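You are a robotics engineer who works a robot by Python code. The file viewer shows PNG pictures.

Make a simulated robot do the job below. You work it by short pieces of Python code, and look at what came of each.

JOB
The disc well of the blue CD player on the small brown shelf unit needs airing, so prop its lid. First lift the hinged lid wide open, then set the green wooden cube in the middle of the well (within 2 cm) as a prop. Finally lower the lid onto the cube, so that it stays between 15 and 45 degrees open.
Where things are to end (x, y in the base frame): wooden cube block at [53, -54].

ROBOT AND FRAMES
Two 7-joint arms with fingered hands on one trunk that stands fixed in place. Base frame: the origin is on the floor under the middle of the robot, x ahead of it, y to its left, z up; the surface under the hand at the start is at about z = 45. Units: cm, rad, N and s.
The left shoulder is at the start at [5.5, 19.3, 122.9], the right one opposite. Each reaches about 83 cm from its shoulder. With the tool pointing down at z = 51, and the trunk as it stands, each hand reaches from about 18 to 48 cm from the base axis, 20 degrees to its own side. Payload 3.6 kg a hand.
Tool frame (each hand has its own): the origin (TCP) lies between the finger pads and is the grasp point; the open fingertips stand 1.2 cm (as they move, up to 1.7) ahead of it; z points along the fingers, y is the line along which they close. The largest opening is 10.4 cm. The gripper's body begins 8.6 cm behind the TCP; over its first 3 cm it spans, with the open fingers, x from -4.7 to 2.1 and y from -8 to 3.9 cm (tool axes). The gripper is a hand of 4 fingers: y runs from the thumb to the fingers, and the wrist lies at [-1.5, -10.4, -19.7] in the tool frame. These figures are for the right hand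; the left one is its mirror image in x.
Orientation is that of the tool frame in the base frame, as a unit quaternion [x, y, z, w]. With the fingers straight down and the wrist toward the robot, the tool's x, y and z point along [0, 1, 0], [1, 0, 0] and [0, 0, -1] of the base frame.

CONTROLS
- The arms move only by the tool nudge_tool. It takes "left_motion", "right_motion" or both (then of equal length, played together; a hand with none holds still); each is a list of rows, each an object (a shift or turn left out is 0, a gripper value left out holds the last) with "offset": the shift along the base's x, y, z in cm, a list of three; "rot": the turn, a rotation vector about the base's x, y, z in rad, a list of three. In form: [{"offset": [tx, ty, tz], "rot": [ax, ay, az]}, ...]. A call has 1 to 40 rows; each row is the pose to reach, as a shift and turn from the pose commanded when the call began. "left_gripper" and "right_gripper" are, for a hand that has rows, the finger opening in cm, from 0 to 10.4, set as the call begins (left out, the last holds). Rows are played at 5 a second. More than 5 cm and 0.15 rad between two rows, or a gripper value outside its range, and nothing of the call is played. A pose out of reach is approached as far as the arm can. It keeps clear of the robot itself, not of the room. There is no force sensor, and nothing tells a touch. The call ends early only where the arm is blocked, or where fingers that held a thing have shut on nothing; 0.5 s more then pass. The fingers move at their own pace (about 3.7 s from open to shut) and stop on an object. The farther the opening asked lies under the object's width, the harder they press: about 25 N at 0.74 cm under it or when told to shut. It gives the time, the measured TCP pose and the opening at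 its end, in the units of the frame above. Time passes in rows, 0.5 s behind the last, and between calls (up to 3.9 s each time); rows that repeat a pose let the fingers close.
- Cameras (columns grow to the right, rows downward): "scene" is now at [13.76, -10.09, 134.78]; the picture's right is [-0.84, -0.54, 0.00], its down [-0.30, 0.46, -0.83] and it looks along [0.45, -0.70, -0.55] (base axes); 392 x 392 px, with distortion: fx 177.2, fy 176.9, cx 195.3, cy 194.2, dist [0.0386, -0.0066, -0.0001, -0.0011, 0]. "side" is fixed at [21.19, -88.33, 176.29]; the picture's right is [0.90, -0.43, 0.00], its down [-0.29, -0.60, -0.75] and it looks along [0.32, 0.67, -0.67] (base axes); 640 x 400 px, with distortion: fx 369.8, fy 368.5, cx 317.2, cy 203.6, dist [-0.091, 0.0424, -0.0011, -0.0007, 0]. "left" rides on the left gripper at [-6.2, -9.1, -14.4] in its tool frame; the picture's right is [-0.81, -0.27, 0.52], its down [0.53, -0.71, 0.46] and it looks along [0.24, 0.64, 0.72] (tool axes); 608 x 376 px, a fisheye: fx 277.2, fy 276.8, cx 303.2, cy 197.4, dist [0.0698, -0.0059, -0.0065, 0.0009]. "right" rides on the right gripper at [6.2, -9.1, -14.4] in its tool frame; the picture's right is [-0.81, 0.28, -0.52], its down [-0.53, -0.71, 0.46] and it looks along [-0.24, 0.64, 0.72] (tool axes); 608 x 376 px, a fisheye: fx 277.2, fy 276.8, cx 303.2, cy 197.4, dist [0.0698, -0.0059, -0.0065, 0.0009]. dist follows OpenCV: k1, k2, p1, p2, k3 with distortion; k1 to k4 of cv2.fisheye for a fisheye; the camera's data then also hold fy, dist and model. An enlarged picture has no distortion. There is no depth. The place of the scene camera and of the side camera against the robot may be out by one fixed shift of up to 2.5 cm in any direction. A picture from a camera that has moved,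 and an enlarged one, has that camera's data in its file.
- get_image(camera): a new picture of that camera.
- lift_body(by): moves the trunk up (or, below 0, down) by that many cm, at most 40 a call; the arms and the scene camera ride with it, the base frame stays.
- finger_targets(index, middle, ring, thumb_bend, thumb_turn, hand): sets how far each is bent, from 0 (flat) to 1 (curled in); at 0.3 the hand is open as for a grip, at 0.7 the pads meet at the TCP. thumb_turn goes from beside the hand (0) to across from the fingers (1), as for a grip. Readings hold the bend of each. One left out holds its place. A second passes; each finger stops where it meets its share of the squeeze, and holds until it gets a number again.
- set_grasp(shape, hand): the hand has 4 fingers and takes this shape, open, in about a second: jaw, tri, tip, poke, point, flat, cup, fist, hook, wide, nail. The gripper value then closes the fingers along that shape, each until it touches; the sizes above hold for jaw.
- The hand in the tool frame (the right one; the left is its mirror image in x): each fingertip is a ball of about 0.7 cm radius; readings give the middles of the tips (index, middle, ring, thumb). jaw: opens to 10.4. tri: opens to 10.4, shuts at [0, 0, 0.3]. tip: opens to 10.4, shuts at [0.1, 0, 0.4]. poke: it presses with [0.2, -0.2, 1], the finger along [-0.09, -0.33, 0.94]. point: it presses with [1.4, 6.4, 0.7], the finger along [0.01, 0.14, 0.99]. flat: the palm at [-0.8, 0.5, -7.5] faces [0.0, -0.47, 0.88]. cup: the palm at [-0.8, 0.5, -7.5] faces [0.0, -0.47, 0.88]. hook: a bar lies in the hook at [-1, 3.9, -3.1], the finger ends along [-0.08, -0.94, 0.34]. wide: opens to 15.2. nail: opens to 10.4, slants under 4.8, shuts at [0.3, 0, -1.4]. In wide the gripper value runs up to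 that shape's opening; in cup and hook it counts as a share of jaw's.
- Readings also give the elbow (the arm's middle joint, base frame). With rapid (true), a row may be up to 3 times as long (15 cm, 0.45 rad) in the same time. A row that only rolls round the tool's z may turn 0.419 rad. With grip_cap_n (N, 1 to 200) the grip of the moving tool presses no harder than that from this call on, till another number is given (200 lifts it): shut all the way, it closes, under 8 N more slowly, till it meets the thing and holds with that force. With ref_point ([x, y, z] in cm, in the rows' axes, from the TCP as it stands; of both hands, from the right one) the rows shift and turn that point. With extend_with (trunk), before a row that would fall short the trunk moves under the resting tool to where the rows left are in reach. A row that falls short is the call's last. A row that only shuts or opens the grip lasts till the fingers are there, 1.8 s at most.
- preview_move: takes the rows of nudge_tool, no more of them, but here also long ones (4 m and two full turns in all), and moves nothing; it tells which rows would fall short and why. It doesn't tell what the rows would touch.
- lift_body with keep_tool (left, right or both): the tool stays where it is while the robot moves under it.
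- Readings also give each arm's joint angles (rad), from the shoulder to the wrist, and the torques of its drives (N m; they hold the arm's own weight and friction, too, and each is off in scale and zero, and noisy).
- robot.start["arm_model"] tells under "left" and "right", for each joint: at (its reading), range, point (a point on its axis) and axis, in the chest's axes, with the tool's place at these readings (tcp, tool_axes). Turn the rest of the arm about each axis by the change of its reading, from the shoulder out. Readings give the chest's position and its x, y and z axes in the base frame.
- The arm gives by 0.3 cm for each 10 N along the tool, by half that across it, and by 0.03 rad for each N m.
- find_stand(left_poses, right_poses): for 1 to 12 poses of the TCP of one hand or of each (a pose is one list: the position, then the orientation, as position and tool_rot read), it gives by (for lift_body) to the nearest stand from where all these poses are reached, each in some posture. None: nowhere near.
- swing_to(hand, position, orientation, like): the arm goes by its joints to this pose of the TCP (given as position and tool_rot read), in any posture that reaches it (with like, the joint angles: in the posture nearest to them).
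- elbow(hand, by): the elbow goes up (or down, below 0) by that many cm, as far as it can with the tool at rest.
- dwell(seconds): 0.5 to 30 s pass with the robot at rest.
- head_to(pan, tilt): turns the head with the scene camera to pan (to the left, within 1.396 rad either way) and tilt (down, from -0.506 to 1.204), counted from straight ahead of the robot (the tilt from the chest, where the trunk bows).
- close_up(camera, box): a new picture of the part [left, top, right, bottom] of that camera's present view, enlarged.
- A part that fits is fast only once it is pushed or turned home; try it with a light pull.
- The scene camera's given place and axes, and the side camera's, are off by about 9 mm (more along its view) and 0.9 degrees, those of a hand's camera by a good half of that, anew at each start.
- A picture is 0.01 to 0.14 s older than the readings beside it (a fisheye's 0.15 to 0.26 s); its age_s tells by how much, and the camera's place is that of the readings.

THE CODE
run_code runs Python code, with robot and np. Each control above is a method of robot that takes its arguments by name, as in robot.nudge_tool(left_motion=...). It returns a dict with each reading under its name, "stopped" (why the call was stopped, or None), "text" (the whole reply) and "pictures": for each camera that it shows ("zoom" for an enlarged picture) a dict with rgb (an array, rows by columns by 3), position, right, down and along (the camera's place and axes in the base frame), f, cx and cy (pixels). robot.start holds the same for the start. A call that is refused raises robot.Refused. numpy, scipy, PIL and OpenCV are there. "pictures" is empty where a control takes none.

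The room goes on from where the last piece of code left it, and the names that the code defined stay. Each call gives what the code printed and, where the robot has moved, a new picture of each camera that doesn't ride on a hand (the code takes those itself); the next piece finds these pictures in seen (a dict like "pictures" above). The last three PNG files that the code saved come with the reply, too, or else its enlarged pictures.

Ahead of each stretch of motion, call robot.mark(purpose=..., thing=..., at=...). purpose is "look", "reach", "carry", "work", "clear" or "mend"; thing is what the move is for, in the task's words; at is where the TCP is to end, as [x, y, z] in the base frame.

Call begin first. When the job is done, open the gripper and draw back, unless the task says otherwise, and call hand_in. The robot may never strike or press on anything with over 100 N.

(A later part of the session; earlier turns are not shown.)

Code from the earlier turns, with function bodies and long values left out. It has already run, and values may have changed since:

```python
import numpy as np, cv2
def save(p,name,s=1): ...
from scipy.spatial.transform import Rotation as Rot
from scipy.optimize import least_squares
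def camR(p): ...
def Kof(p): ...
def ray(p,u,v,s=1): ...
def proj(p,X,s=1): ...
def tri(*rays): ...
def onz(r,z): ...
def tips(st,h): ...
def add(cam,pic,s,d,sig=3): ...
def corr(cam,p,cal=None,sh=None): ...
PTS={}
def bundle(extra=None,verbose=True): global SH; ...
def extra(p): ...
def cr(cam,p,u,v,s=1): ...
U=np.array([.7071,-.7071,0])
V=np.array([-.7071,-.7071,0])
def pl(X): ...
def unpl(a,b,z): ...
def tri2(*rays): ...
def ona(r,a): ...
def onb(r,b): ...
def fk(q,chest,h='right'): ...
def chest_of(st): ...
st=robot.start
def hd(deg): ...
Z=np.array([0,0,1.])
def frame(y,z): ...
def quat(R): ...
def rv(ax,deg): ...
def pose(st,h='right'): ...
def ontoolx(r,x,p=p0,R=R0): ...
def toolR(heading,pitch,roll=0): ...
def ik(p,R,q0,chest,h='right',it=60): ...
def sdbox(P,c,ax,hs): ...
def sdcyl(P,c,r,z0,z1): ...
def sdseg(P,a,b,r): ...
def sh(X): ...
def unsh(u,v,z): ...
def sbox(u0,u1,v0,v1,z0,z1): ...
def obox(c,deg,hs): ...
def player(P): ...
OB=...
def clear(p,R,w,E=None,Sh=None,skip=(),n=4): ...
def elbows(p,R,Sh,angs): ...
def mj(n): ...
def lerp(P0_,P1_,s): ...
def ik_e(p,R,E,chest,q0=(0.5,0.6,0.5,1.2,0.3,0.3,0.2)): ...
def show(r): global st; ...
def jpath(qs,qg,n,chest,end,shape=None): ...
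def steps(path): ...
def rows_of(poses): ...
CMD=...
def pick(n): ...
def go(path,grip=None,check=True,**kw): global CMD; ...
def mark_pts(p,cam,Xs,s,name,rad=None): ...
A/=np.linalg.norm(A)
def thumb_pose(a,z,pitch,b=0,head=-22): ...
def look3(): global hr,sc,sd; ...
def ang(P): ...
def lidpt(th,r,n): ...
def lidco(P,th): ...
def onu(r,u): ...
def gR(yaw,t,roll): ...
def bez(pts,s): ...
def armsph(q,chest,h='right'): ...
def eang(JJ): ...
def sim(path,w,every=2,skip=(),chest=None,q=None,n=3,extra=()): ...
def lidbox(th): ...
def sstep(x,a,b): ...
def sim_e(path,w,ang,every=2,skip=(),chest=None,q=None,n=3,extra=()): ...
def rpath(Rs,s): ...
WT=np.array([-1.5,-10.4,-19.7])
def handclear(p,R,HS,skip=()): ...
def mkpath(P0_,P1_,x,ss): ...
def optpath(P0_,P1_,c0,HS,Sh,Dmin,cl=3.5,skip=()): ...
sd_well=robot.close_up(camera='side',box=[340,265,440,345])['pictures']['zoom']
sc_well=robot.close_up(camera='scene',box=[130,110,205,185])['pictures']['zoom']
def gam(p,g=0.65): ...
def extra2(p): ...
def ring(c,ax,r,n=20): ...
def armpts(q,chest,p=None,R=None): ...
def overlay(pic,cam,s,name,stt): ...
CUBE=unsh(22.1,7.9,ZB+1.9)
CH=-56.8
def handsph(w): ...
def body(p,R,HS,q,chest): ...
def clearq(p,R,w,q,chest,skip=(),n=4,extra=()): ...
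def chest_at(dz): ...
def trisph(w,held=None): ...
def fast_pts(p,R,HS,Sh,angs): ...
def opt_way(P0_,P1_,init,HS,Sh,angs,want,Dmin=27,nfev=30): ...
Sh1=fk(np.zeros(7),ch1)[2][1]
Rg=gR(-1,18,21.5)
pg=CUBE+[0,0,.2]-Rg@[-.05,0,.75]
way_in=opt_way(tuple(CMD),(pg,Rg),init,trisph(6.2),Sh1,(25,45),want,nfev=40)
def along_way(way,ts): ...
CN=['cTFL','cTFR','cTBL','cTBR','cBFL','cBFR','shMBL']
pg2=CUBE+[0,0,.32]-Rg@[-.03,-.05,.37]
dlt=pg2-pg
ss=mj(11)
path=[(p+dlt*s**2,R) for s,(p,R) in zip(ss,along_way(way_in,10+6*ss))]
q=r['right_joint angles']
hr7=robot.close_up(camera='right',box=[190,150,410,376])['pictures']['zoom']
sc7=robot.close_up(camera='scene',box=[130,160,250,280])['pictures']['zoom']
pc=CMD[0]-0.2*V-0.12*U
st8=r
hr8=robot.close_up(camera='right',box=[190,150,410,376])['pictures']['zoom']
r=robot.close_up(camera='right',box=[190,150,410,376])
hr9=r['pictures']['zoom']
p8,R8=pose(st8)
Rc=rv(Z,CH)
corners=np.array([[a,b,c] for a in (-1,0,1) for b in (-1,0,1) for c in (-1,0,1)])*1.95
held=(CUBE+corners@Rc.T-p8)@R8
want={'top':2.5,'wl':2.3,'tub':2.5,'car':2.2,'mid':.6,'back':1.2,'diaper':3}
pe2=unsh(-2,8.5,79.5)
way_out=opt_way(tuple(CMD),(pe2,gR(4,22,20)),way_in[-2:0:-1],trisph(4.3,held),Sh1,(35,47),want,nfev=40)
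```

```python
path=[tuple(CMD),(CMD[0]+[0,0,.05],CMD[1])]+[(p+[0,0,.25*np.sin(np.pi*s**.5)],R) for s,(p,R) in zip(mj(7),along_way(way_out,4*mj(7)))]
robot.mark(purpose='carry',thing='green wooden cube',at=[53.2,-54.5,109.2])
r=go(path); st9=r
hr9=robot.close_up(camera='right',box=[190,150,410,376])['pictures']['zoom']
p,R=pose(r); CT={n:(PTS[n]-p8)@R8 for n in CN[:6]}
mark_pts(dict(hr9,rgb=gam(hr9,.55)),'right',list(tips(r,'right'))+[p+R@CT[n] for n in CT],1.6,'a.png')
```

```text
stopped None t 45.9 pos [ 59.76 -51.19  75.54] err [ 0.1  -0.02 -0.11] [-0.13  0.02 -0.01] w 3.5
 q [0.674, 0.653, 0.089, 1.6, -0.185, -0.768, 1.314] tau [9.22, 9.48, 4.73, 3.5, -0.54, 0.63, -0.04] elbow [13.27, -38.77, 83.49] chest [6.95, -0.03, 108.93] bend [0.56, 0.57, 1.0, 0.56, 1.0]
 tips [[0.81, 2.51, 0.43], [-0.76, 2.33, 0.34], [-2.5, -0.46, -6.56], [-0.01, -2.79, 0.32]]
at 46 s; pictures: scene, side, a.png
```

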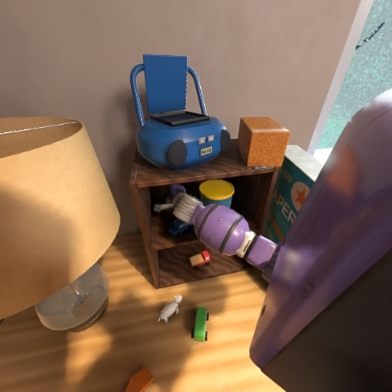

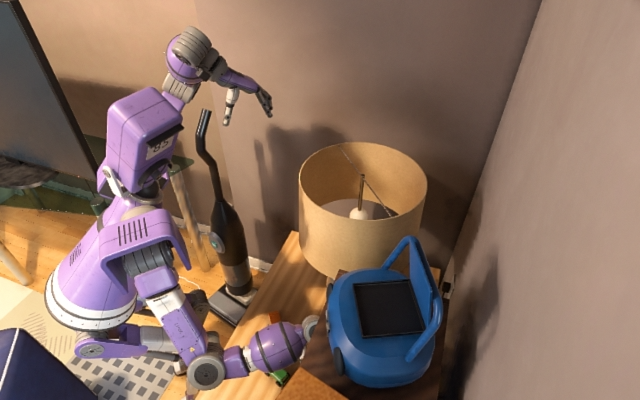

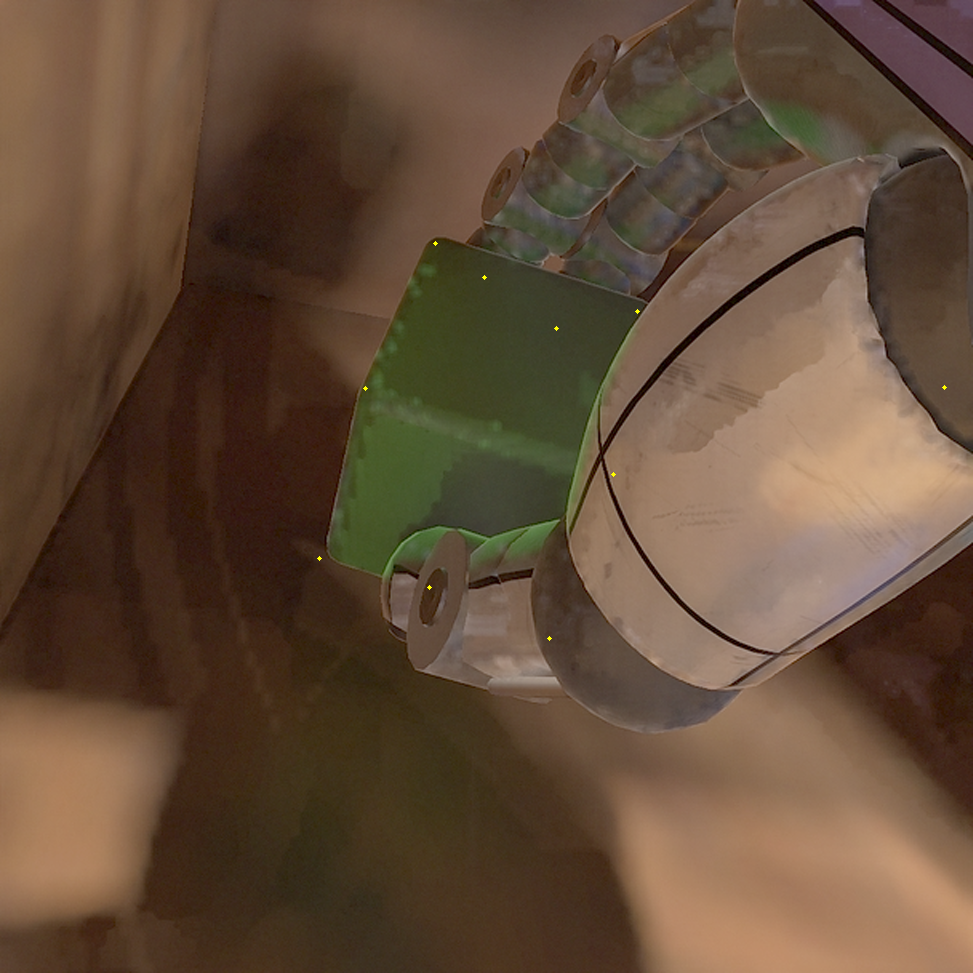

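```python
save(gam(sd_well,.5),'a.png',2); save(gam(sc_well,.5)[170:300,40:330],'b.png',4.5)
HSc=trisph(4.0,held)
Pout=(unsh(-9.5,1.5,81),gR(42,20,21))
init=way_out[5:]+[lerp(way_out[-1],Pout,s) for s in (.17,.34,.5,.67,.84)]
want2=dict(want,lamp=4,player=3)
way_out2=opt_way(tuple(CMD),Pout,init,HSc,Sh1,(35,50),want2,Dmin=27,nfev=40)
path=along_way(way_out2,(len(way_out2)-1)*mj(22)); print(steps(path).max(0))
sim(path,HSc,every=1,n=4)
print(robot.preview_move(right_motion=rows_of(path))['text'])
for dz in (5,10,15,20): print(dz,sorted(zip(np.round(handclear(Pout[0]+[0,0,dz],Pout[1],HSc),1),OB))[:3])
```

```text
[1.94 0.05]
0 [16.62  7.47 75.73] [ 0.66  0.66  0.09  1.61 -0.18 -0.77  1.31] 0.0 43 [(2.6, 'wl', 'cam'), (2.8, 'top', 'wrist'), (2.9, 'mid', 'held'), (3.9, 'car', 'thenar')]
1 [16.17  7.46 75.98] [ 0.64  0.66  0.1   1.64 -0.17 -0.77  1.31] 0.0 44 [(2.7, 'top', 'wrist'), (2.8, 'wl', 'cam'), (3.2, 'mid', 'held'), (3.8, 'car', 'thenar')]
2 [15.45  7.44 76.36] [ 0.61  0.67  0.11  1.68 -0.16 -0.77  1.31] 0.0 45 [(2.7, 'top', 'wrist'), (3.3, 'wl', 'cam'), (3.5, 'mid', 'held'), (3.6, 'car', 'thenar')]
3 [14.49  7.41 76.88] [ 0.58  0.69  0.12  1.72 -0.14 -0.77  1.31] 0.0 46 [(2.7, 'top', 'wrist'), (3.6, 'car', 'thenar'), (3.6, 'tub', 'palm'), (4.0, 'mid', 'held')]
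4 [13.33  7.38 77.48] [ 0.53  0.7   0.13  1.78 -0.12 -0.77  1.3 ] 0.0 48 [(2.9, 'top', 'wrist'), (3.5, 'tub', 'palm'), (3.7, 'car', 'thumb'), (4.6, 'mid', 'held')]
5 [11.98  7.33 78.15] [ 0.48  0.72  0.15  1.84 -0.09 -0.77  1.3 ] 0.0 50 [(3.2, 'top', 'wrist'), (3.3, 'car', 'thumb'), (3.4, 'tub', 'palm'), (4.8, 'wl', 'held')]
6 [10.47  7.27 78.83] [ 0.42  0.75  0.18  1.91 -0.06 -0.77  1.29] 0.0 52 [(3.0, 'car', 'thumb'), (3.1, 'top', 'flange'), (3.6, 'tub', 'palm'), (4.8, 'wl', 'held')]
7 [ 8.82  7.2  79.45] [ 0.35  0.77  0.2   1.97 -0.03 -0.76  1.29] 0.0 55 [(2.5, 'car', 'held'), (3.1, 'top', 'flange'), (3.9, 'tub', 'palm'), (4.7, 'diaper', 'fore')]
8 [ 7.05  7.1  79.96] [ 0.29  0.79  0.23  2.03 -0.   -0.75  1.28] 0.0 57 [(2.1, 'car', 'held'), (3.1, 'top', 'flange'), (4.4, 'diaper', 'fore'), (4.5, 'tub', 'palm')]
9 [ 5.18  6.97 80.31] [ 0.22  0.81  0.26  2.09  0.03 -0.74  1.28] 0.0 59 [(2.4, 'car', 'held'), (2.9, 'top', 'palm'), (4.3, 'wl', 'held'), (4.4, 'diaper', 'fore')]
10 [ 3.27  6.78 80.53] [ 0.15  0.82  0.29  2.15  0.05 -0.73  1.27] 0.0 62 [(2.6, 'top', 'palm'), (2.8, 'car', 'held'), (4.0, 'wl', 'held'), (4.7, 'diaper', 'fore')]
11 [ 1.36  6.49 80.65] [ 0.09  0.84  0.31  2.2   0.08 -0.71  1.26] 0.0 64 [(2.5, 'top', 'palm'), (3.4, 'car', 'held'), (3.6, 'wl', 'held'), (4.9, 'player', 'palm')]
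12 [-0.49  6.1  80.75] [ 0.04  0.86  0.33  2.24  0.11 -0.71  1.25] 0.0 67 [(2.6, 'top', 'palm'), (3.1, 'wl', 'held'), (4.2, 'car', 'held'), (4.9, 'diaper', 'fore')]
13 [-2.23  5.61 80.82] [-0.    0.89  0.34  2.29  0.15 -0.71  1.24] 0.0 69 [(2.6, 'wl', 'held'), (3.3, 'top', 'palm'), (4.9, 'diaper', 'fore'), (5.1, 'car', 'held')]
14 [-3.82  5.   80.88] [-0.03  0.91  0.34  2.32  0.18 -0.71  1.23] 0.0 71 [(2.3, 'wl', 'index'), (3.9, 'top', 'palm'), (4.8, 'diaper', 'fore'), (6.2, 'car', 'held')]
15 [-5.23  4.31 80.92] [-0.05  0.94  0.34  2.35  0.21 -0.72  1.23] 0.0 72 [(2.5, 'wl', 'index'), (4.4, 'diaper', 'fore'), (4.5, 'top', 'palm'), (6.9, 'player', 'palm')]
16 [-6.46  3.59 80.94] [-0.05  0.97  0.32  2.37  0.24 -0.73  1.22] 0.0 74 [(2.8, 'wl', 'middle'), (3.9, 'diaper', 'fore'), (4.9, 'top', 'ring'), (6.9, 'lamp', 'index')]
17 [-7.5   2.91 80.97] [-0.05  1.    0.31  2.39  0.26 -0.74  1.22] 0.0 75 [(2.9, 'wl', 'middle'), (3.3, 'diaper', 'fore'), (5.3, 'top', 'ring'), (6.3, 'lamp', 'index')]
18 [-8.34  2.33 80.98] [-0.04  1.03  0.29  2.4   0.28 -0.75  1.22] 0.0 76 [(2.9, 'diaper', 'fore'), (3.2, 'wl', 'middle'), (5.7, 'top', 'ring'), (5.8, 'lamp', 'index')]
19 [-8.97  1.88 80.99] [-0.03  1.05  0.27  2.41  0.3  -0.76  1.22] 0.0 76 [(2.5, 'diaper', 'fore'), (3.6, 'wl', 'middle'), (5.5, 'lamp', 'index'), (6.0, 'top', 'ring')]
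20 [-9.36  1.6  81.  ] [-0.02  1.06  0.26  2.41  0.3  -0.76  1.22] 0.0 77 [(2.3, 'diaper', 'fore'), (3.8, 'wl', 'middle'), (5.3, 'lamp', 'index'), (6.2, 'top', 'ring')]
21 [-9.5  1.5 81. ] [-0.02  1.07  0.26  2.41  0.31 -0.76  1.22] 0.0 77 [(2.3, 'diaper', 'fore'), (3.9, 'wl', 'middle'), (5.2, 'lamp', 'index'), (6.2, 'top', 'ring')]
every row is in reach
right fingertips at the last pose, as now bent (base frame): [[47.8, -28.0, 81.6], [47.6, -29.6, 81.0], [41.9, -32.3, 85.6], [42.9, -27.6, 79.6]]
5 [(np.float64(3.9), 'wl'), (np.float64(4.1), 'top'), (np.float64(5.0), 'lamp')]
10 [(np.float64(3.2), 'player'), (np.float64(3.8), 'top'), (np.float64(3.9), 'wl')]
15 [(np.float64(3.2), 'player'), (np.float64(5.0), 'lamp'), (np.float64(5.1), 'top')]
20 [(np.float64(4.0), 'player'), (np.float64(5.0), 'lamp'), (np.float64(6.9), 'top')]
at 46 s; pictures: scene, side, a.png, b.png
```

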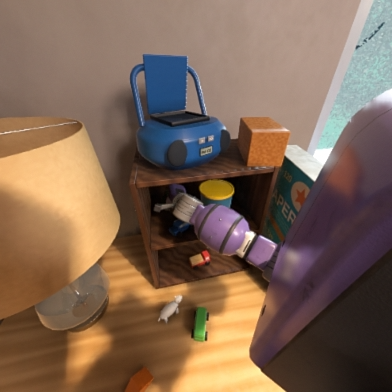

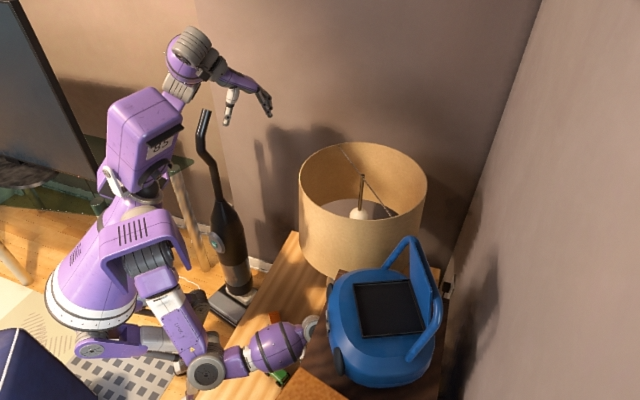

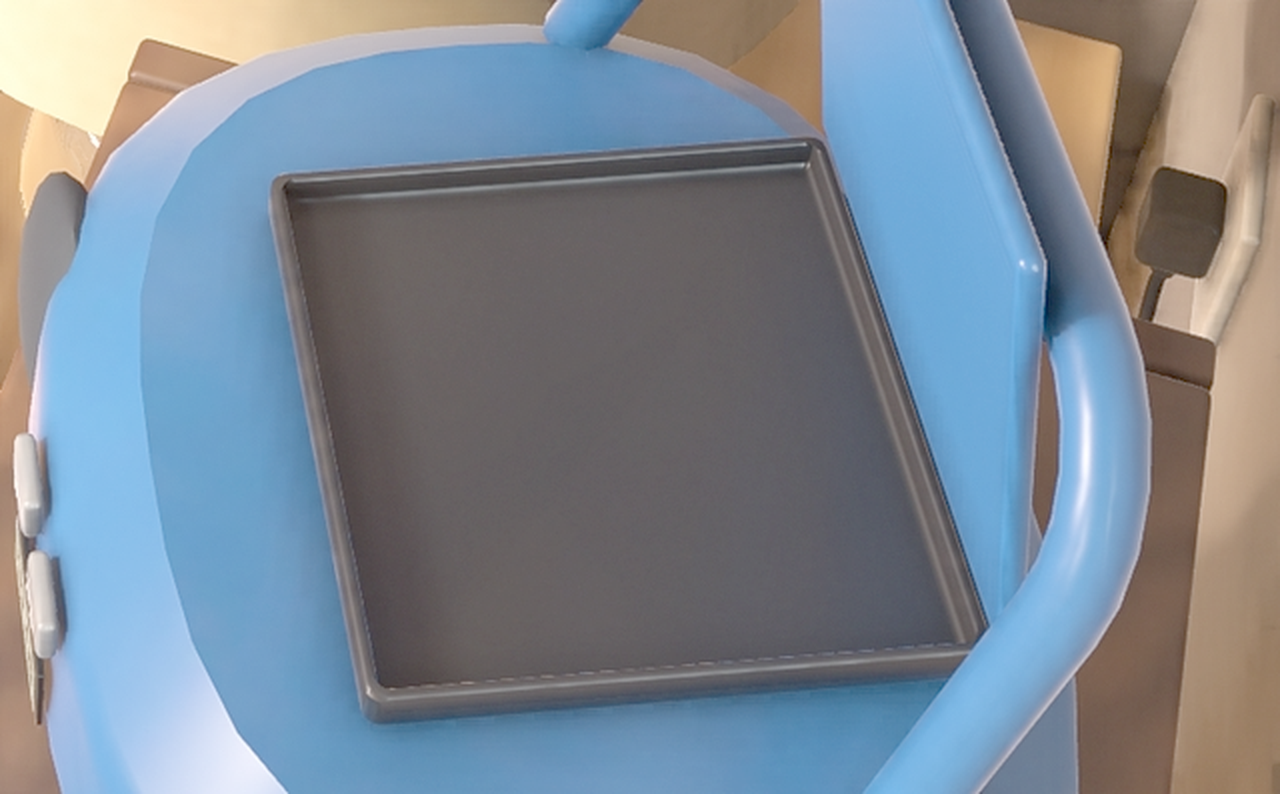

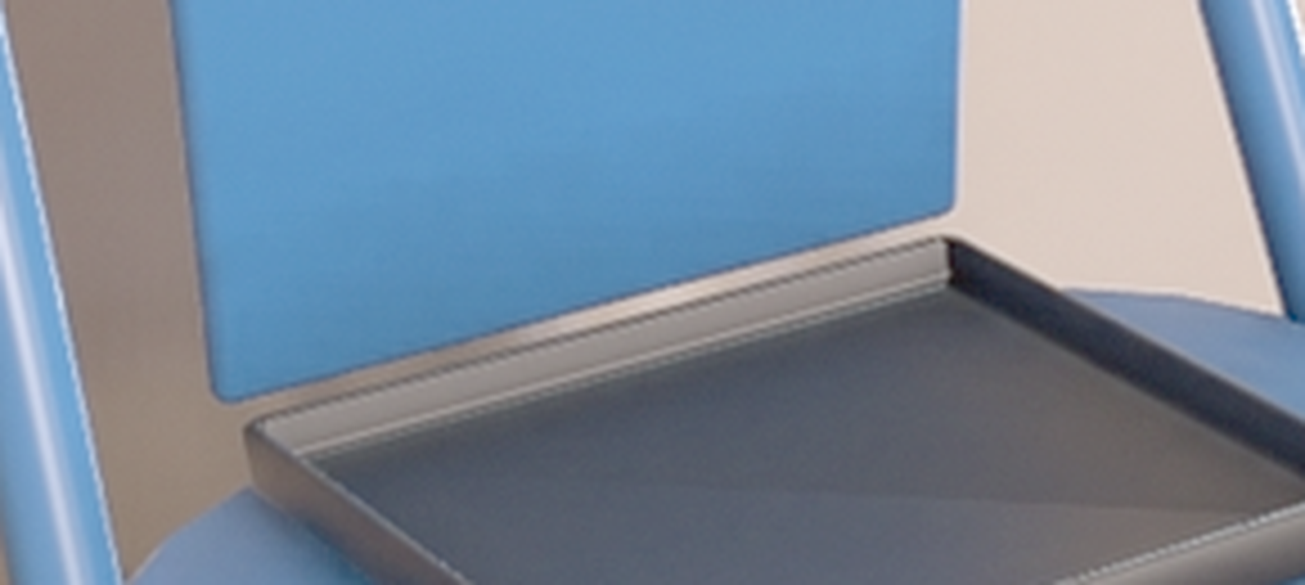

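```python
def simsum(path,HS,chest=None,q=None,skip=()):
    chest=chest or chest_of(st); q=np.array(st['right_joint angles']) if q is None else q; best={}; q4=0; q6=0
    for p,R in path:
        q,e=ik(p,R,q,chest); q4=max(q4,q[3]); q6=min(q6,q[5])
        for d,k,n in clearq(p,R,HS,q,chest,skip,20):
            if k not in best or d<best[k][0]: best[k]=(d,k,n)
    return q,round(q4,2),round(q6,2),eang(fk(q,chest)[2]),sorted(best.values())[:8]
for (yaw,t,roll,v) in ((42,20,21,1.5),(30,20,21,0),(25,15,21,0),(30,20,35,0),(25,25,35,0),(20,20,40,0),(20,10,35,1),(35,30,40,1)):
    Po=(unsh(-9.5,v,80.5),gR(yaw,t,roll))
    w_=[tuple(CMD)]+way_out[5:]+[lerp(way_out[-1],Po,s) for s in (.2,.4,.6,.8,1)]
    print(yaw,t,roll,v,round(np.linalg.norm(Po[0]+Po[1]@WT-Sh1),1),*simsum(w_[1:],HSc))
```

```text
42 20 21 1.5 27.2 [ 0.04  0.94  0.25  2.4   0.38 -0.8   1.05] 2.42 -1.27 69 [(2.2, 'car', 'held'), (2.8, 'top', 'palm'), (2.8, 'wl', 'cam'), (3.7, 'mid', 'held'), (3.8, 'tub', 'palm'), (4.2, 'diaper', 'fore'), (4.9, 'player', 'palm'), (5.3, 'lamp', 'index')]
30 20 21 0 25.7 [ 0.25  0.75  0.07  2.46  0.12 -1.11  1.13] 2.46 -1.27 53 [(2.2, 'car', 'held'), (2.8, 'top', 'palm'), (2.8, 'wl', 'cam'), (3.7, 'mid', 'held'), (3.8, 'tub', 'palm'), (4.2, 'lamp', 'held'), (4.9, 'player', 'palm'), (6.5, 'diaper', 'elbow')]
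25 15 21 0 25.6 [ 0.36  0.7   0.04  2.47  0.15 -1.29  1.14] 2.47 -1.29 47 [(2.2, 'car', 'held'), (2.8, 'top', 'palm'), (2.8, 'wl', 'cam'), (3.7, 'mid', 'held'), (3.8, 'tub', 'palm'), (4.3, 'lamp', 'held'), (4.9, 'player', 'palm'), (6.5, 'diaper', 'elbow')]
30 20 35 0 27.9 [ 0.08  0.77  0.21  2.38  0.28 -0.72  1.19] 2.41 -1.27 60 [(2.2, 'car', 'held'), (2.8, 'top', 'palm'), (2.8, 'wl', 'cam'), (3.7, 'mid', 'held'), (3.8, 'tub', 'palm'), (4.2, 'lamp', 'index'), (4.9, 'player', 'palm'), (6.5, 'diaper', 'elbow')]
25 25 35 0 27.1 [ 0.08  0.66  0.16  2.41  0.03 -0.73  1.25] 2.42 -1.27 54 [(2.2, 'car', 'held'), (2.8, 'top', 'palm'), (2.8, 'wl', 'cam'), (3.7, 'mid', 'held'), (3.8, 'tub', 'palm'), (4.3, 'lamp', 'index'), (4.9, 'player', 'palm'), (6.5, 'diaper', 'elbow')]
20 20 40 0 27.1 [ 0.1   0.62  0.18  2.41  0.1  -0.78  1.29] 2.42 -1.27 51 [(2.2, 'car', 'held'), (2.8, 'top', 'palm'), (2.8, 'wl', 'cam'), (3.7, 'mid', 'held'), (3.8, 'tub', 'palm'), (4.5, 'lamp', 'index'), (4.9, 'player', 'palm'), (6.5, 'diaper', 'elbow')]
20 10 35 1 26.3 [ 0.19  0.67  0.22  2.44  0.32 -1.07  1.24] 2.44 -1.27 50 [(2.2, 'car', 'held'), (2.8, 'top', 'palm'), (2.8, 'wl', 'cam'), (3.7, 'mid', 'held'), (3.8, 'tub', 'palm'), (4.9, 'player', 'palm'), (5.5, 'lamp', 'held'), (6.5, 'diaper', 'elbow')]
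35 30 40 1 30.7 [-0.08  0.81  0.26  2.27  0.19 -0.28  1.22] 2.39 -1.27 71 [(2.2, 'car', 'held'), (2.8, 'top', 'palm'), (2.8, 'wl', 'cam'), (3.7, 'mid', 'held'), (3.8, 'tub', 'palm'), (4.9, 'player', 'palm'), (5.0, 'lamp', 'index'), (6.5, 'diaper', 'elbow')]
at 46 s; pictures: none, as the robot has not moved
```

```python
Pout=(unsh(-9.8,0.8,81),gR(28,20,33))
w_=[tuple(CMD)]+way_out[5:]+[lerp(way_out[-1],Pout,s) for s in (.17,.34,.5,.67,.84,1)]
w_=[(p-(1.0*np.sin(np.pi*(i-12)/6)*U if i>12 else 0),R) for i,(p,R) in enumerate(w_)]
for _ in range(3):
    w_=w_[:10]+[lerp(w_[i],lerp(w_[i-1],w_[i+1],.5),.5) for i in range(10,len(w_)-1)]+[w_[-1]]
path=along_way(w_,(len(w_)-1)*mj(22)); print(steps(path).max(0)); rs=simsum(path,HSc); print(rs)
for dz in (5,10,15,20): print(dz,sorted(zip(np.round(handclear(Pout[0]+[0,0,dz],Pout[1],HSc),1),OB))[:3])
if rs[4][0][0]>=2:
    robot.mark(purpose='carry',thing='green wooden cube',at=[53.2,-54.5,109.2])
    r=go(path); st10=r
    hr10=robot.close_up(camera='right',box=[190,150,410,376])['pictures']['zoom']
    p,R=pose(r); mark_pts(dict(hr10,rgb=gam(hr10,.8)),'right',list(tips(r,'right'))+[p+R@CT[n] for n in CT],1.6,'a.png')
    q=r['right_joint angles']; print(eang(fk(q,chest_of(r))[2]),clearq(*pose(r),HSc,q,chest_of(r),n=7))
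```

```text
[2.16 0.09]
(array([ 0.07,  0.75,  0.22,  2.43,  0.23, -0.81,  1.21]), np.float64(2.46), np.float64(-1.22), 58, [(2.1, 'car', 'held'), (2.6, 'wl', 'cam'), (2.8, 'top', 'wrist'), (2.9, 'mid', 'held'), (3.8, 'tub', 'palm'), (4.9, 'lamp', 'index'), (4.9, 'player', 'palm'), (6.5, 'diaper', 'elbow')])
5 [(np.float64(4.2), 'wl'), (np.float64(4.5), 'lamp'), (np.float64(4.5), 'top')]
10 [(np.float64(3.8), 'top'), (np.float64(4.1), 'player'), (np.float64(4.2), 'wl')]
15 [(np.float64(3.9), 'player'), (np.float64(4.5), 'lamp'), (np.float64(5.1), 'top')]
20 [(np.float64(4.1), 'player'), (np.float64(4.5), 'lamp'), (np.float64(7.3), 'top')]
stopped None t 50.6 pos [ 45.54 -27.7   80.8 ] err [-0.04 -0.04 -0.2 ] [ 0.19 -0.22 -0.12] w 3.49
 q [0.066, 0.759, 0.216, 2.424, 0.211, -0.798, 1.227] tau [2.54, 5.8, 4.98, 2.79, -0.56, 0.92, -0.06] elbow [-0.09, -41.48, 87.33] chest [6.91, 0.05, 109.01] bend [0.56, 0.57, 1.0, 0.56, 1.0]
 tips [[0.81, 2.51, 0.43], [-0.88, 2.38, 0.46], [-2.54, -0.41, -6.65], [-0.01, -2.79, 0.32]]
59 [(4.3, 'wl', 'middle'), (5.0, 'lamp', 'index'), (8.0, 'top', 'ring'), (8.2, 'diaper', 'fore'), (10.1, 'player', 'palm'), (10.4, 'mid', 'held'), (11.6, 'car', 'held')]
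at 51 s; pictures: scene, side, a.png
```

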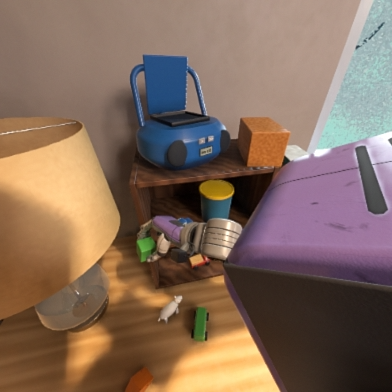

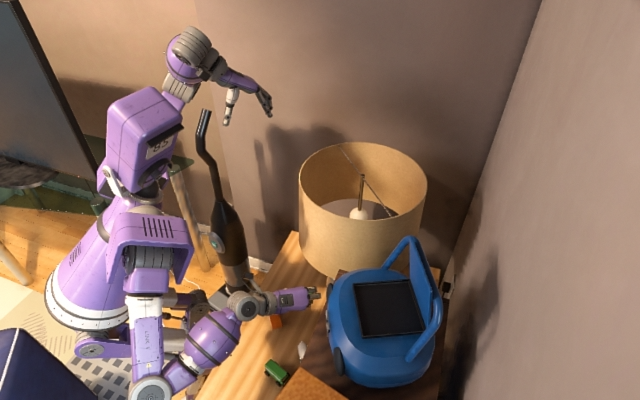

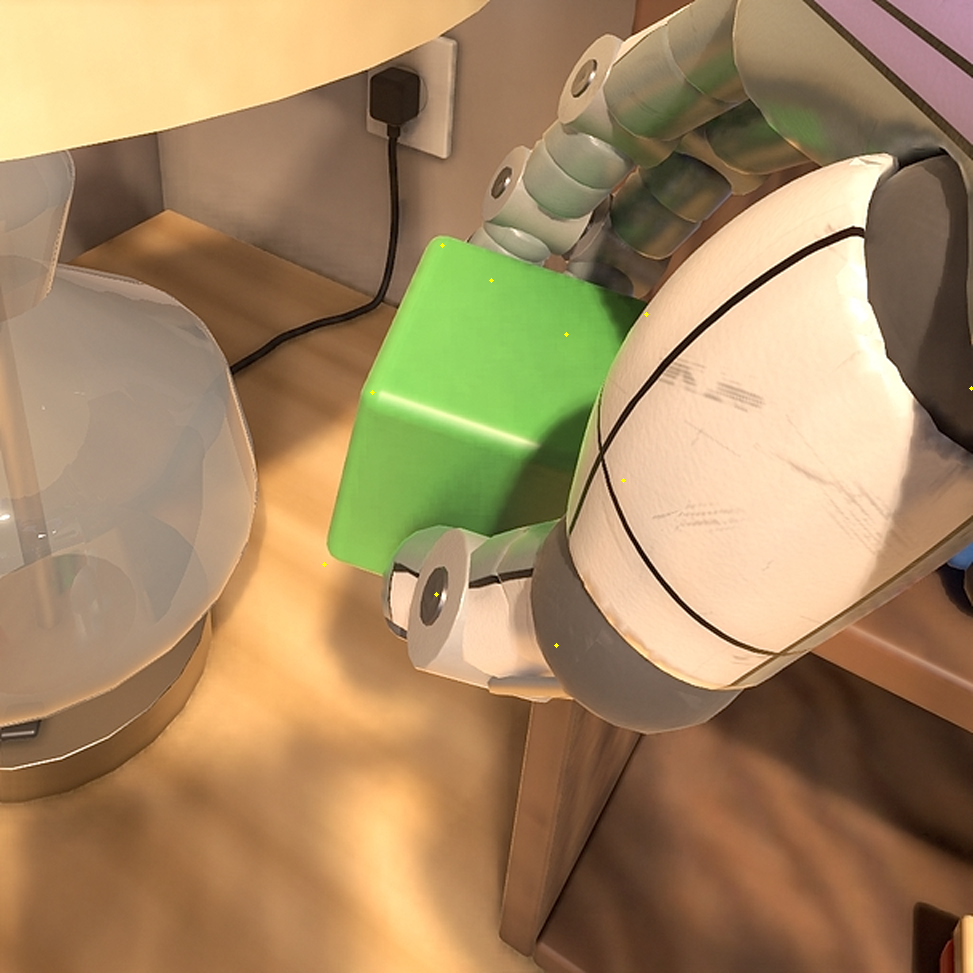

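```python
sc10=robot.close_up(camera='scene',box=[122,215,182,275])['pictures']['zoom']
p,R=pose(st10); mark_pts(sc10,'scene',[p+R@CT[n] for n in CT],2.5,'a.png')
robot.mark(purpose='carry',thing='green wooden cube',at=[53.2,-54.5,109.2])
r=robot.lift_body(by=15); CMD[0]=CMD[0]+[0,0,15]; show(r); st11=r; print(r['left_position'],r['left_elbow'])
p,R=pose(r)
sc11=robot.close_up(camera='scene',box=[110,190,250,330])['pictures']['zoom']; mark_pts(sc11,'scene',[p+R@CT[n] for n in CT],2.5,'b.png')
# well
print('rim',[pl(onz(cr('side',sd_well,u,v,2),107.7)) for u,v in [(280,180),(372,693),(815,143),(975,650)]])
def scw(u,v): return cr('scene',sc_well,u+40*4.5,v+170*4.5,4.5)
print('BL rim',pl(tri(scw(257,424),cr('side',sd_well,815,143,2))[0]),'back wall top/floor',ona(scw(600,326),6.4),ona(scw(600,366),6.2),ona(scw(600,376),6.0))
```

```text
stopped None t 52.9 pos [ 45.46 -27.66  95.69] err [-0.12  0.   -0.31] [-0.03  0.05 -0.03] w 3.49
 q [0.073, 0.518, 0.227, 2.344, 0.361, -0.918, 0.866] tau [4.5, 5.62, 4.11, 4.03, -0.2, 0.93, 0.06] elbow [-0.28, -35.18, 96.55] chest [3.63, 0.06, 123.52] bend [0.56, 0.57, 1.0, 0.56, 1.0]
 tips [[0.81, 2.51, 0.43], [-0.88, 2.38, 0.46], [-2.54, -0.41, -6.65], [-0.01, -2.79, 0.32]]
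[42.11, -0.56, 142.81] [27.31, 23.47, 144.87]
rim [array([ -6.07,   6.36, 107.7 ]), array([ -6.23,  -6.41, 107.7 ]), array([  6.59,   6.27, 107.7 ]), array([  6.38,  -6.59, 107.7 ])]
BL rim [  6.59   6.27 107.66] back wall top/floor [  6.4    0.32 107.81] [  6.2    0.5  107.24] [  6.     0.62 107.16]
at 53 s; pictures: scene, side, a.png, b.png
```

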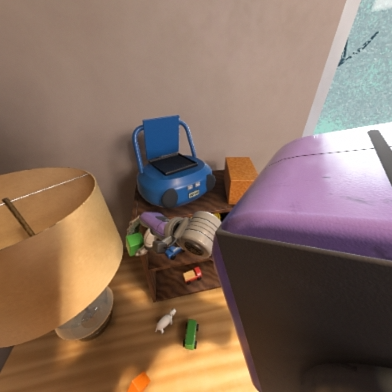

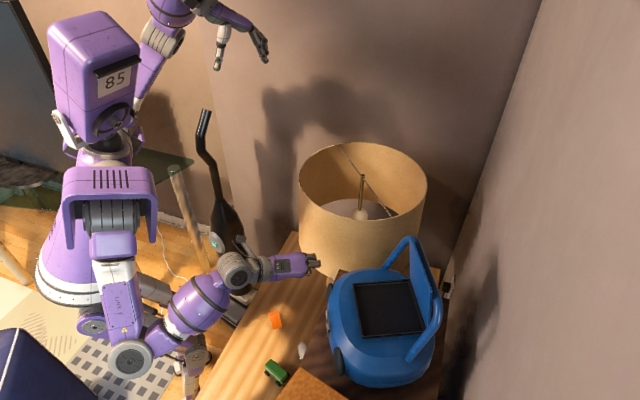

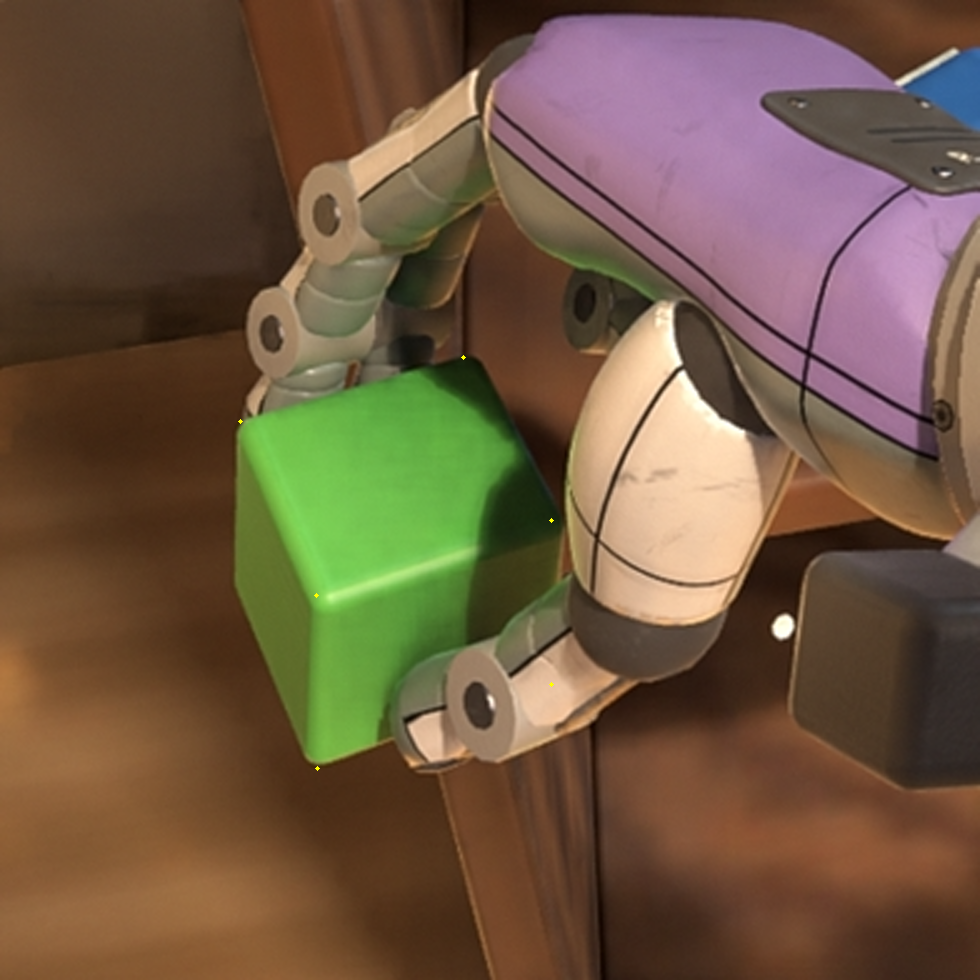

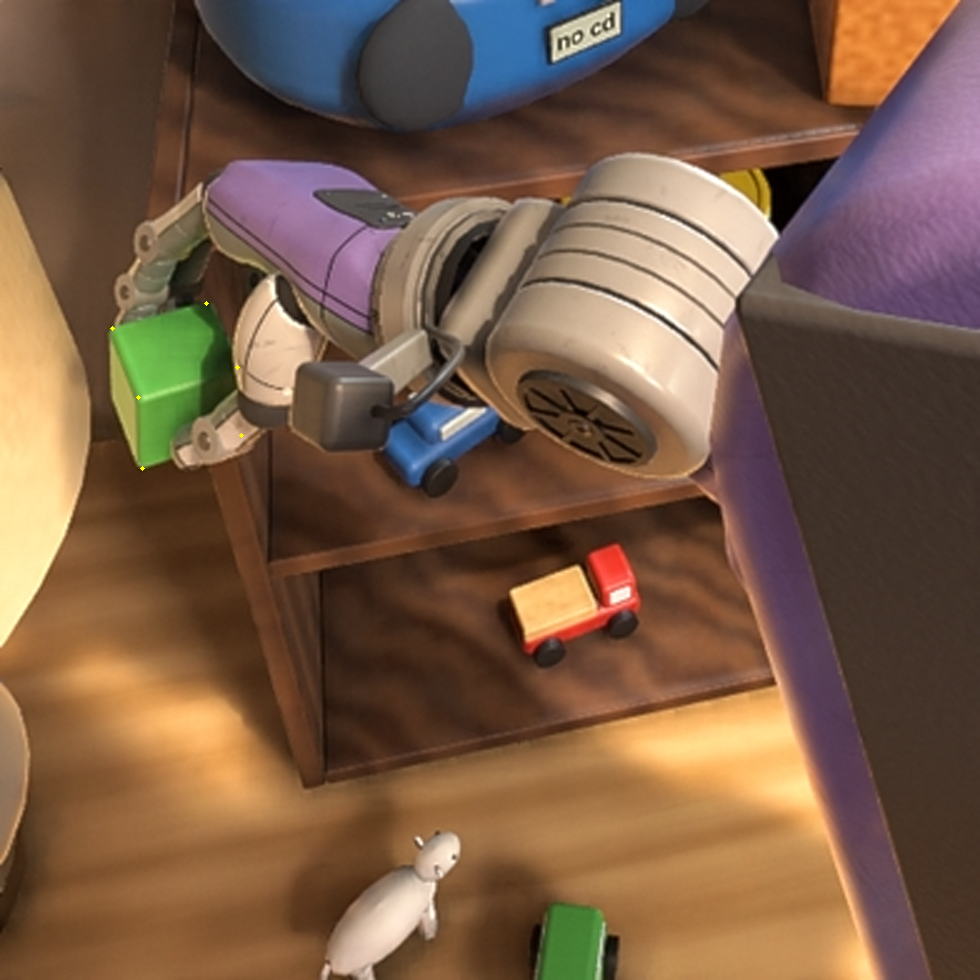

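```python
p10,R10=pose(st10)
ob=[('scene',sc10,2.5,(-1,1,1),(324,601)),('scene',sc10,2.5,(1,1,1),(240,428)),('scene',sc10,2.5,(1,-1,1),(469,358)),('scene',sc10,2.5,(-1,-1,1),(559,525)),('scene',sc10,2.5,(-1,1,-1),(317,763)),('scene',sc10,2.5,(1,1,-1),(235,588)),
('right',hr10,1.6,(-1,1,1),(371,392)),('right',hr10,1.6,(1,1,1),(436,239)),('right',hr10,1.6,(-1,1,-1),(331,554))]
c0=(CUBE-p8)@R8; Rc0=R8.T@Rc
def F(x):
    Rr=Rc0@Rot.from_rotvec(x[3:6]).as_matrix()
    return np.r_[np.concatenate([proj(corr(c,pic),p10+R10@(c0+x[:3]+Rr@(np.array(s)*x[6])),sc_)[0]-uv+(x[7:9] if c=='scene' else 0) for c,pic,sc_,s,uv in ob]),x[7:9]*.4]
s=least_squares(F,[0,0,0,0,0,0,1.85,0,0]); print(s.x[:3],np.degrees(s.x[3:6]),s.x[6:],np.abs(s.fun).max())
c_t=c0+s.x[:3]; Rc_t=Rc0@Rot.from_rotvec(s.x[3:6]).as_matrix(); HALF=s.x[6]+.1
HG=np.array([7.17,108.08]); OB['lid']=lidbox(80)
Rp=rv(Z,-20.5)@Rc_t.T; pp=unpl(0.05,0.05,107.1+HALF)-Rp@c_t; print(pp,unpl(0.05,.05,0))
chn=chest_of(st); Shn=fk(np.zeros(7),chn)[2][1]
OB['rim']=obox(unpl(.17,-.1,107),-20.5,[6.5,6.5,.8])
Ph=(pp+[0,0,2.0]-0.5*A,Rp)
x=optpath(tuple(CMD),Ph,[unsh(-8,1,106),unsh(-2,4,116),unpl(-4,2,116)],HSc,Shn,27.5,cl=3,skip=('lid','handle'))
c=x[:9].reshape(3,3); print([pl(k) for k in c])
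path=mkpath(tuple(CMD),Ph,x,mj(20)); print(steps(path).max(0)); qq=sim(path,HSc,every=2,n=4)
sim([(pp,Rp)],trisph(5.4),q=qq,n=6,skip=('rim','player'))
print(robot.preview_move(right_motion=rows_of(path+[(pp,Rp)]))['text'])
```

```text
[ 0.08 -0.02 -0.14] [-0.02 -1.86  1.16] [1.86 1.53 6.07] 2.977450621261328
[ 52.88 -54.37 109.51] [ 53.08 -54.39   0.  ]
[array([-13.94,  22.04, 107.34]), array([ -9.09,  20.9 , 108.95]), array([ -4.82,   7.59, 120.96])]
[2.9  0.02]
1 [-9.54  0.75 97.23] [ 0.1   0.55  0.24  2.37  0.39 -0.97  0.88] 0.0 40 [(3.7, 'player', 'ring'), (4.4, 'lamp', 'held'), (5.5, 'top', 'middle'), (5.5, 'wl', 'middle')]
3 [ -8.69   0.63 100.17] [ 0.18  0.62  0.26  2.39  0.44 -1.08  0.9 ] 0.0 41 [(3.1, 'player', 'ring'), (4.1, 'lamp', 'held'), (5.9, 'top', 'held'), (6.0, 'wl', 'held')]
5 [ -7.07   0.68 103.77] [ 0.29  0.71  0.28  2.38  0.53 -1.18  0.91] 0.0 42 [(3.0, 'player', 'ring'), (3.9, 'lamp', 'held'), (7.2, 'top', 'held'), (7.2, 'wl', 'held')]
7 [ -4.48   1.39 107.45] [ 0.4   0.81  0.31  2.33  0.65 -1.24  0.89] 0.0 44 [(3.6, 'player', 'ring'), (4.4, 'lamp', 'held'), (8.7, 'diaper', 'elbow'), (8.7, 'rim', 'ring')]
9 [ -0.95   3.22 110.9 ] [ 0.48  0.92  0.36  2.21  0.81 -1.25  0.83] 0.0 45 [(2.9, 'player', 'held'), (6.3, 'lamp', 'held'), (7.3, 'rim', 'ring'), (8.6, 'diaper', 'elbow')]
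11 [  3.2    6.13 113.62] [ 0.55  1.02  0.41  2.04  0.96 -1.25  0.7 ] 0.0 46 [(4.0, 'player', 'held'), (5.1, 'rim', 'held'), (6.1, 'handle', 'middle'), (7.6, 'lid', 'middle')]
13 [  7.32   9.47 114.83] [ 0.59  1.1   0.42  1.85  1.08 -1.23  0.54] 0.0 46 [(4.4, 'rim', 'held'), (4.6, 'lid', 'middle'), (4.9, 'handle', 'index'), (5.3, 'player', 'held')]
15 [ 10.75  12.34 114.18] [ 0.63  1.14  0.4   1.68  1.16 -1.2   0.39] 0.0 46 [(2.7, 'lid', 'middle'), (3.2, 'handle', 'middle'), (3.8, 'rim', 'held'), (4.7, 'player', 'held')]
17 [ 13.    14.14 112.47] [ 0.65  1.14  0.37  1.55  1.2  -1.17  0.28] 0.0 46 [(1.6, 'lid', 'middle'), (2.1, 'rim', 'held'), (2.4, 'handle', 'middle'), (3.0, 'player', 'held')]
19 [ 13.8   14.73 111.51] [ 0.66  1.14  0.36  1.51  1.22 -1.16  0.24] 0.0 46 [(1.1, 'rim', 'held'), (1.3, 'lid', 'middle'), (2.0, 'player', 'held'), (2.7, 'handle', 'middle')]
0 [ 14.25  14.52 109.51] [ 0.65  1.11  0.35  1.49  1.2  -1.12  0.21] 0.0 46 [(1.0, 'lid', 'middle'), (3.6, 'handle', 'middle'), (7.3, 'box', 'fore'), (9.7, 'wall', 'middle'), (11.8, 'diaper', 'elbow'), (12.1, 'top', 'thumb')]
every row is in reach
right fingertips at the last pose, as now bent (base frame): [[55.5, -54.4, 110.0], [54.9, -56.0, 109.3], [49.4, -58.1, 114.2], [50.5, -53.3, 108.3]]
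at 53 s; pictures: scene, side
```

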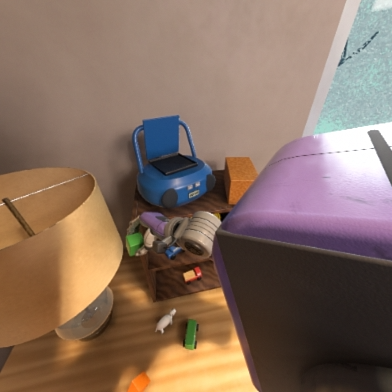

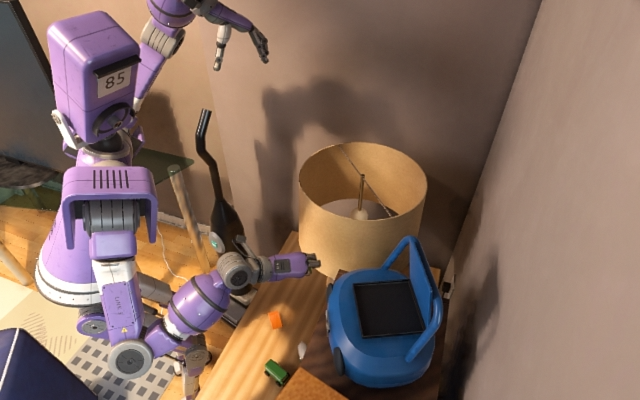

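```python
robot.mark(purpose='carry',thing='green wooden cube',at=[float(v) for v in pp])
r=go(path); st12=r
def cube_pts(stt):
    p,R=pose(stt); return [p+R@(c_t+Rc_t@(np.array([a,b,c])*1.86)) for a in(-1,1) for b in(-1,1) for c in(-1,1)]
wellp=[unpl(.17+a,-.1+b,107.7) for a in(-6.3,6.3) for b in(-6.35,6.35)]
p,R=pose(r); print(pl(p+R@c_t))
hr12=robot.close_up(camera='right',box=[130,130,430,376])['pictures']['zoom']; mark_pts(dict(hr12,rgb=gam(hr12,.7)),'right',cube_pts(r)+wellp,1.8,'a.png')
sd12=robot.close_up(camera='side',box=[340,265,440,345])['pictures']['zoom']; mark_pts(dict(sd12,rgb=gam(sd12,.7)),'side',cube_pts(r)+wellp,2,'b.png')
sc12=robot.close_up(camera='scene',box=[130,110,205,185])['pictures']['zoom']; mark_pts(dict(sc12,rgb=gam(sc12,.7)),'scene',cube_pts(r)+wellp,2.5,'c.png')
```

```text
stopped None t 57.4 pos [ 52.43 -54.22 111.42] err [ 0.02 -0.02 -0.09] [ 0.01 -0.51  0.17] w 3.49
 q [0.658, 1.119, 0.37, 1.51, 1.208, -1.154, 0.229] tau [8.18, 12.8, 5.57, 1.84, 0.05, 1.0, 0.03] elbow [11.32, -47.78, 111.45] chest [3.62, 0.07, 123.53] bend [0.56, 0.57, 1.0, 0.56, 1.0]
 tips [[0.81, 2.51, 0.43], [-0.88, 2.38, 0.46], [-2.54, -0.41, -6.65], [-0.01, -2.79, 0.32]]
[ -0.43   0.04 110.98]
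at 57 s; pictures: scene, side, a.png, b.png, c.png
```

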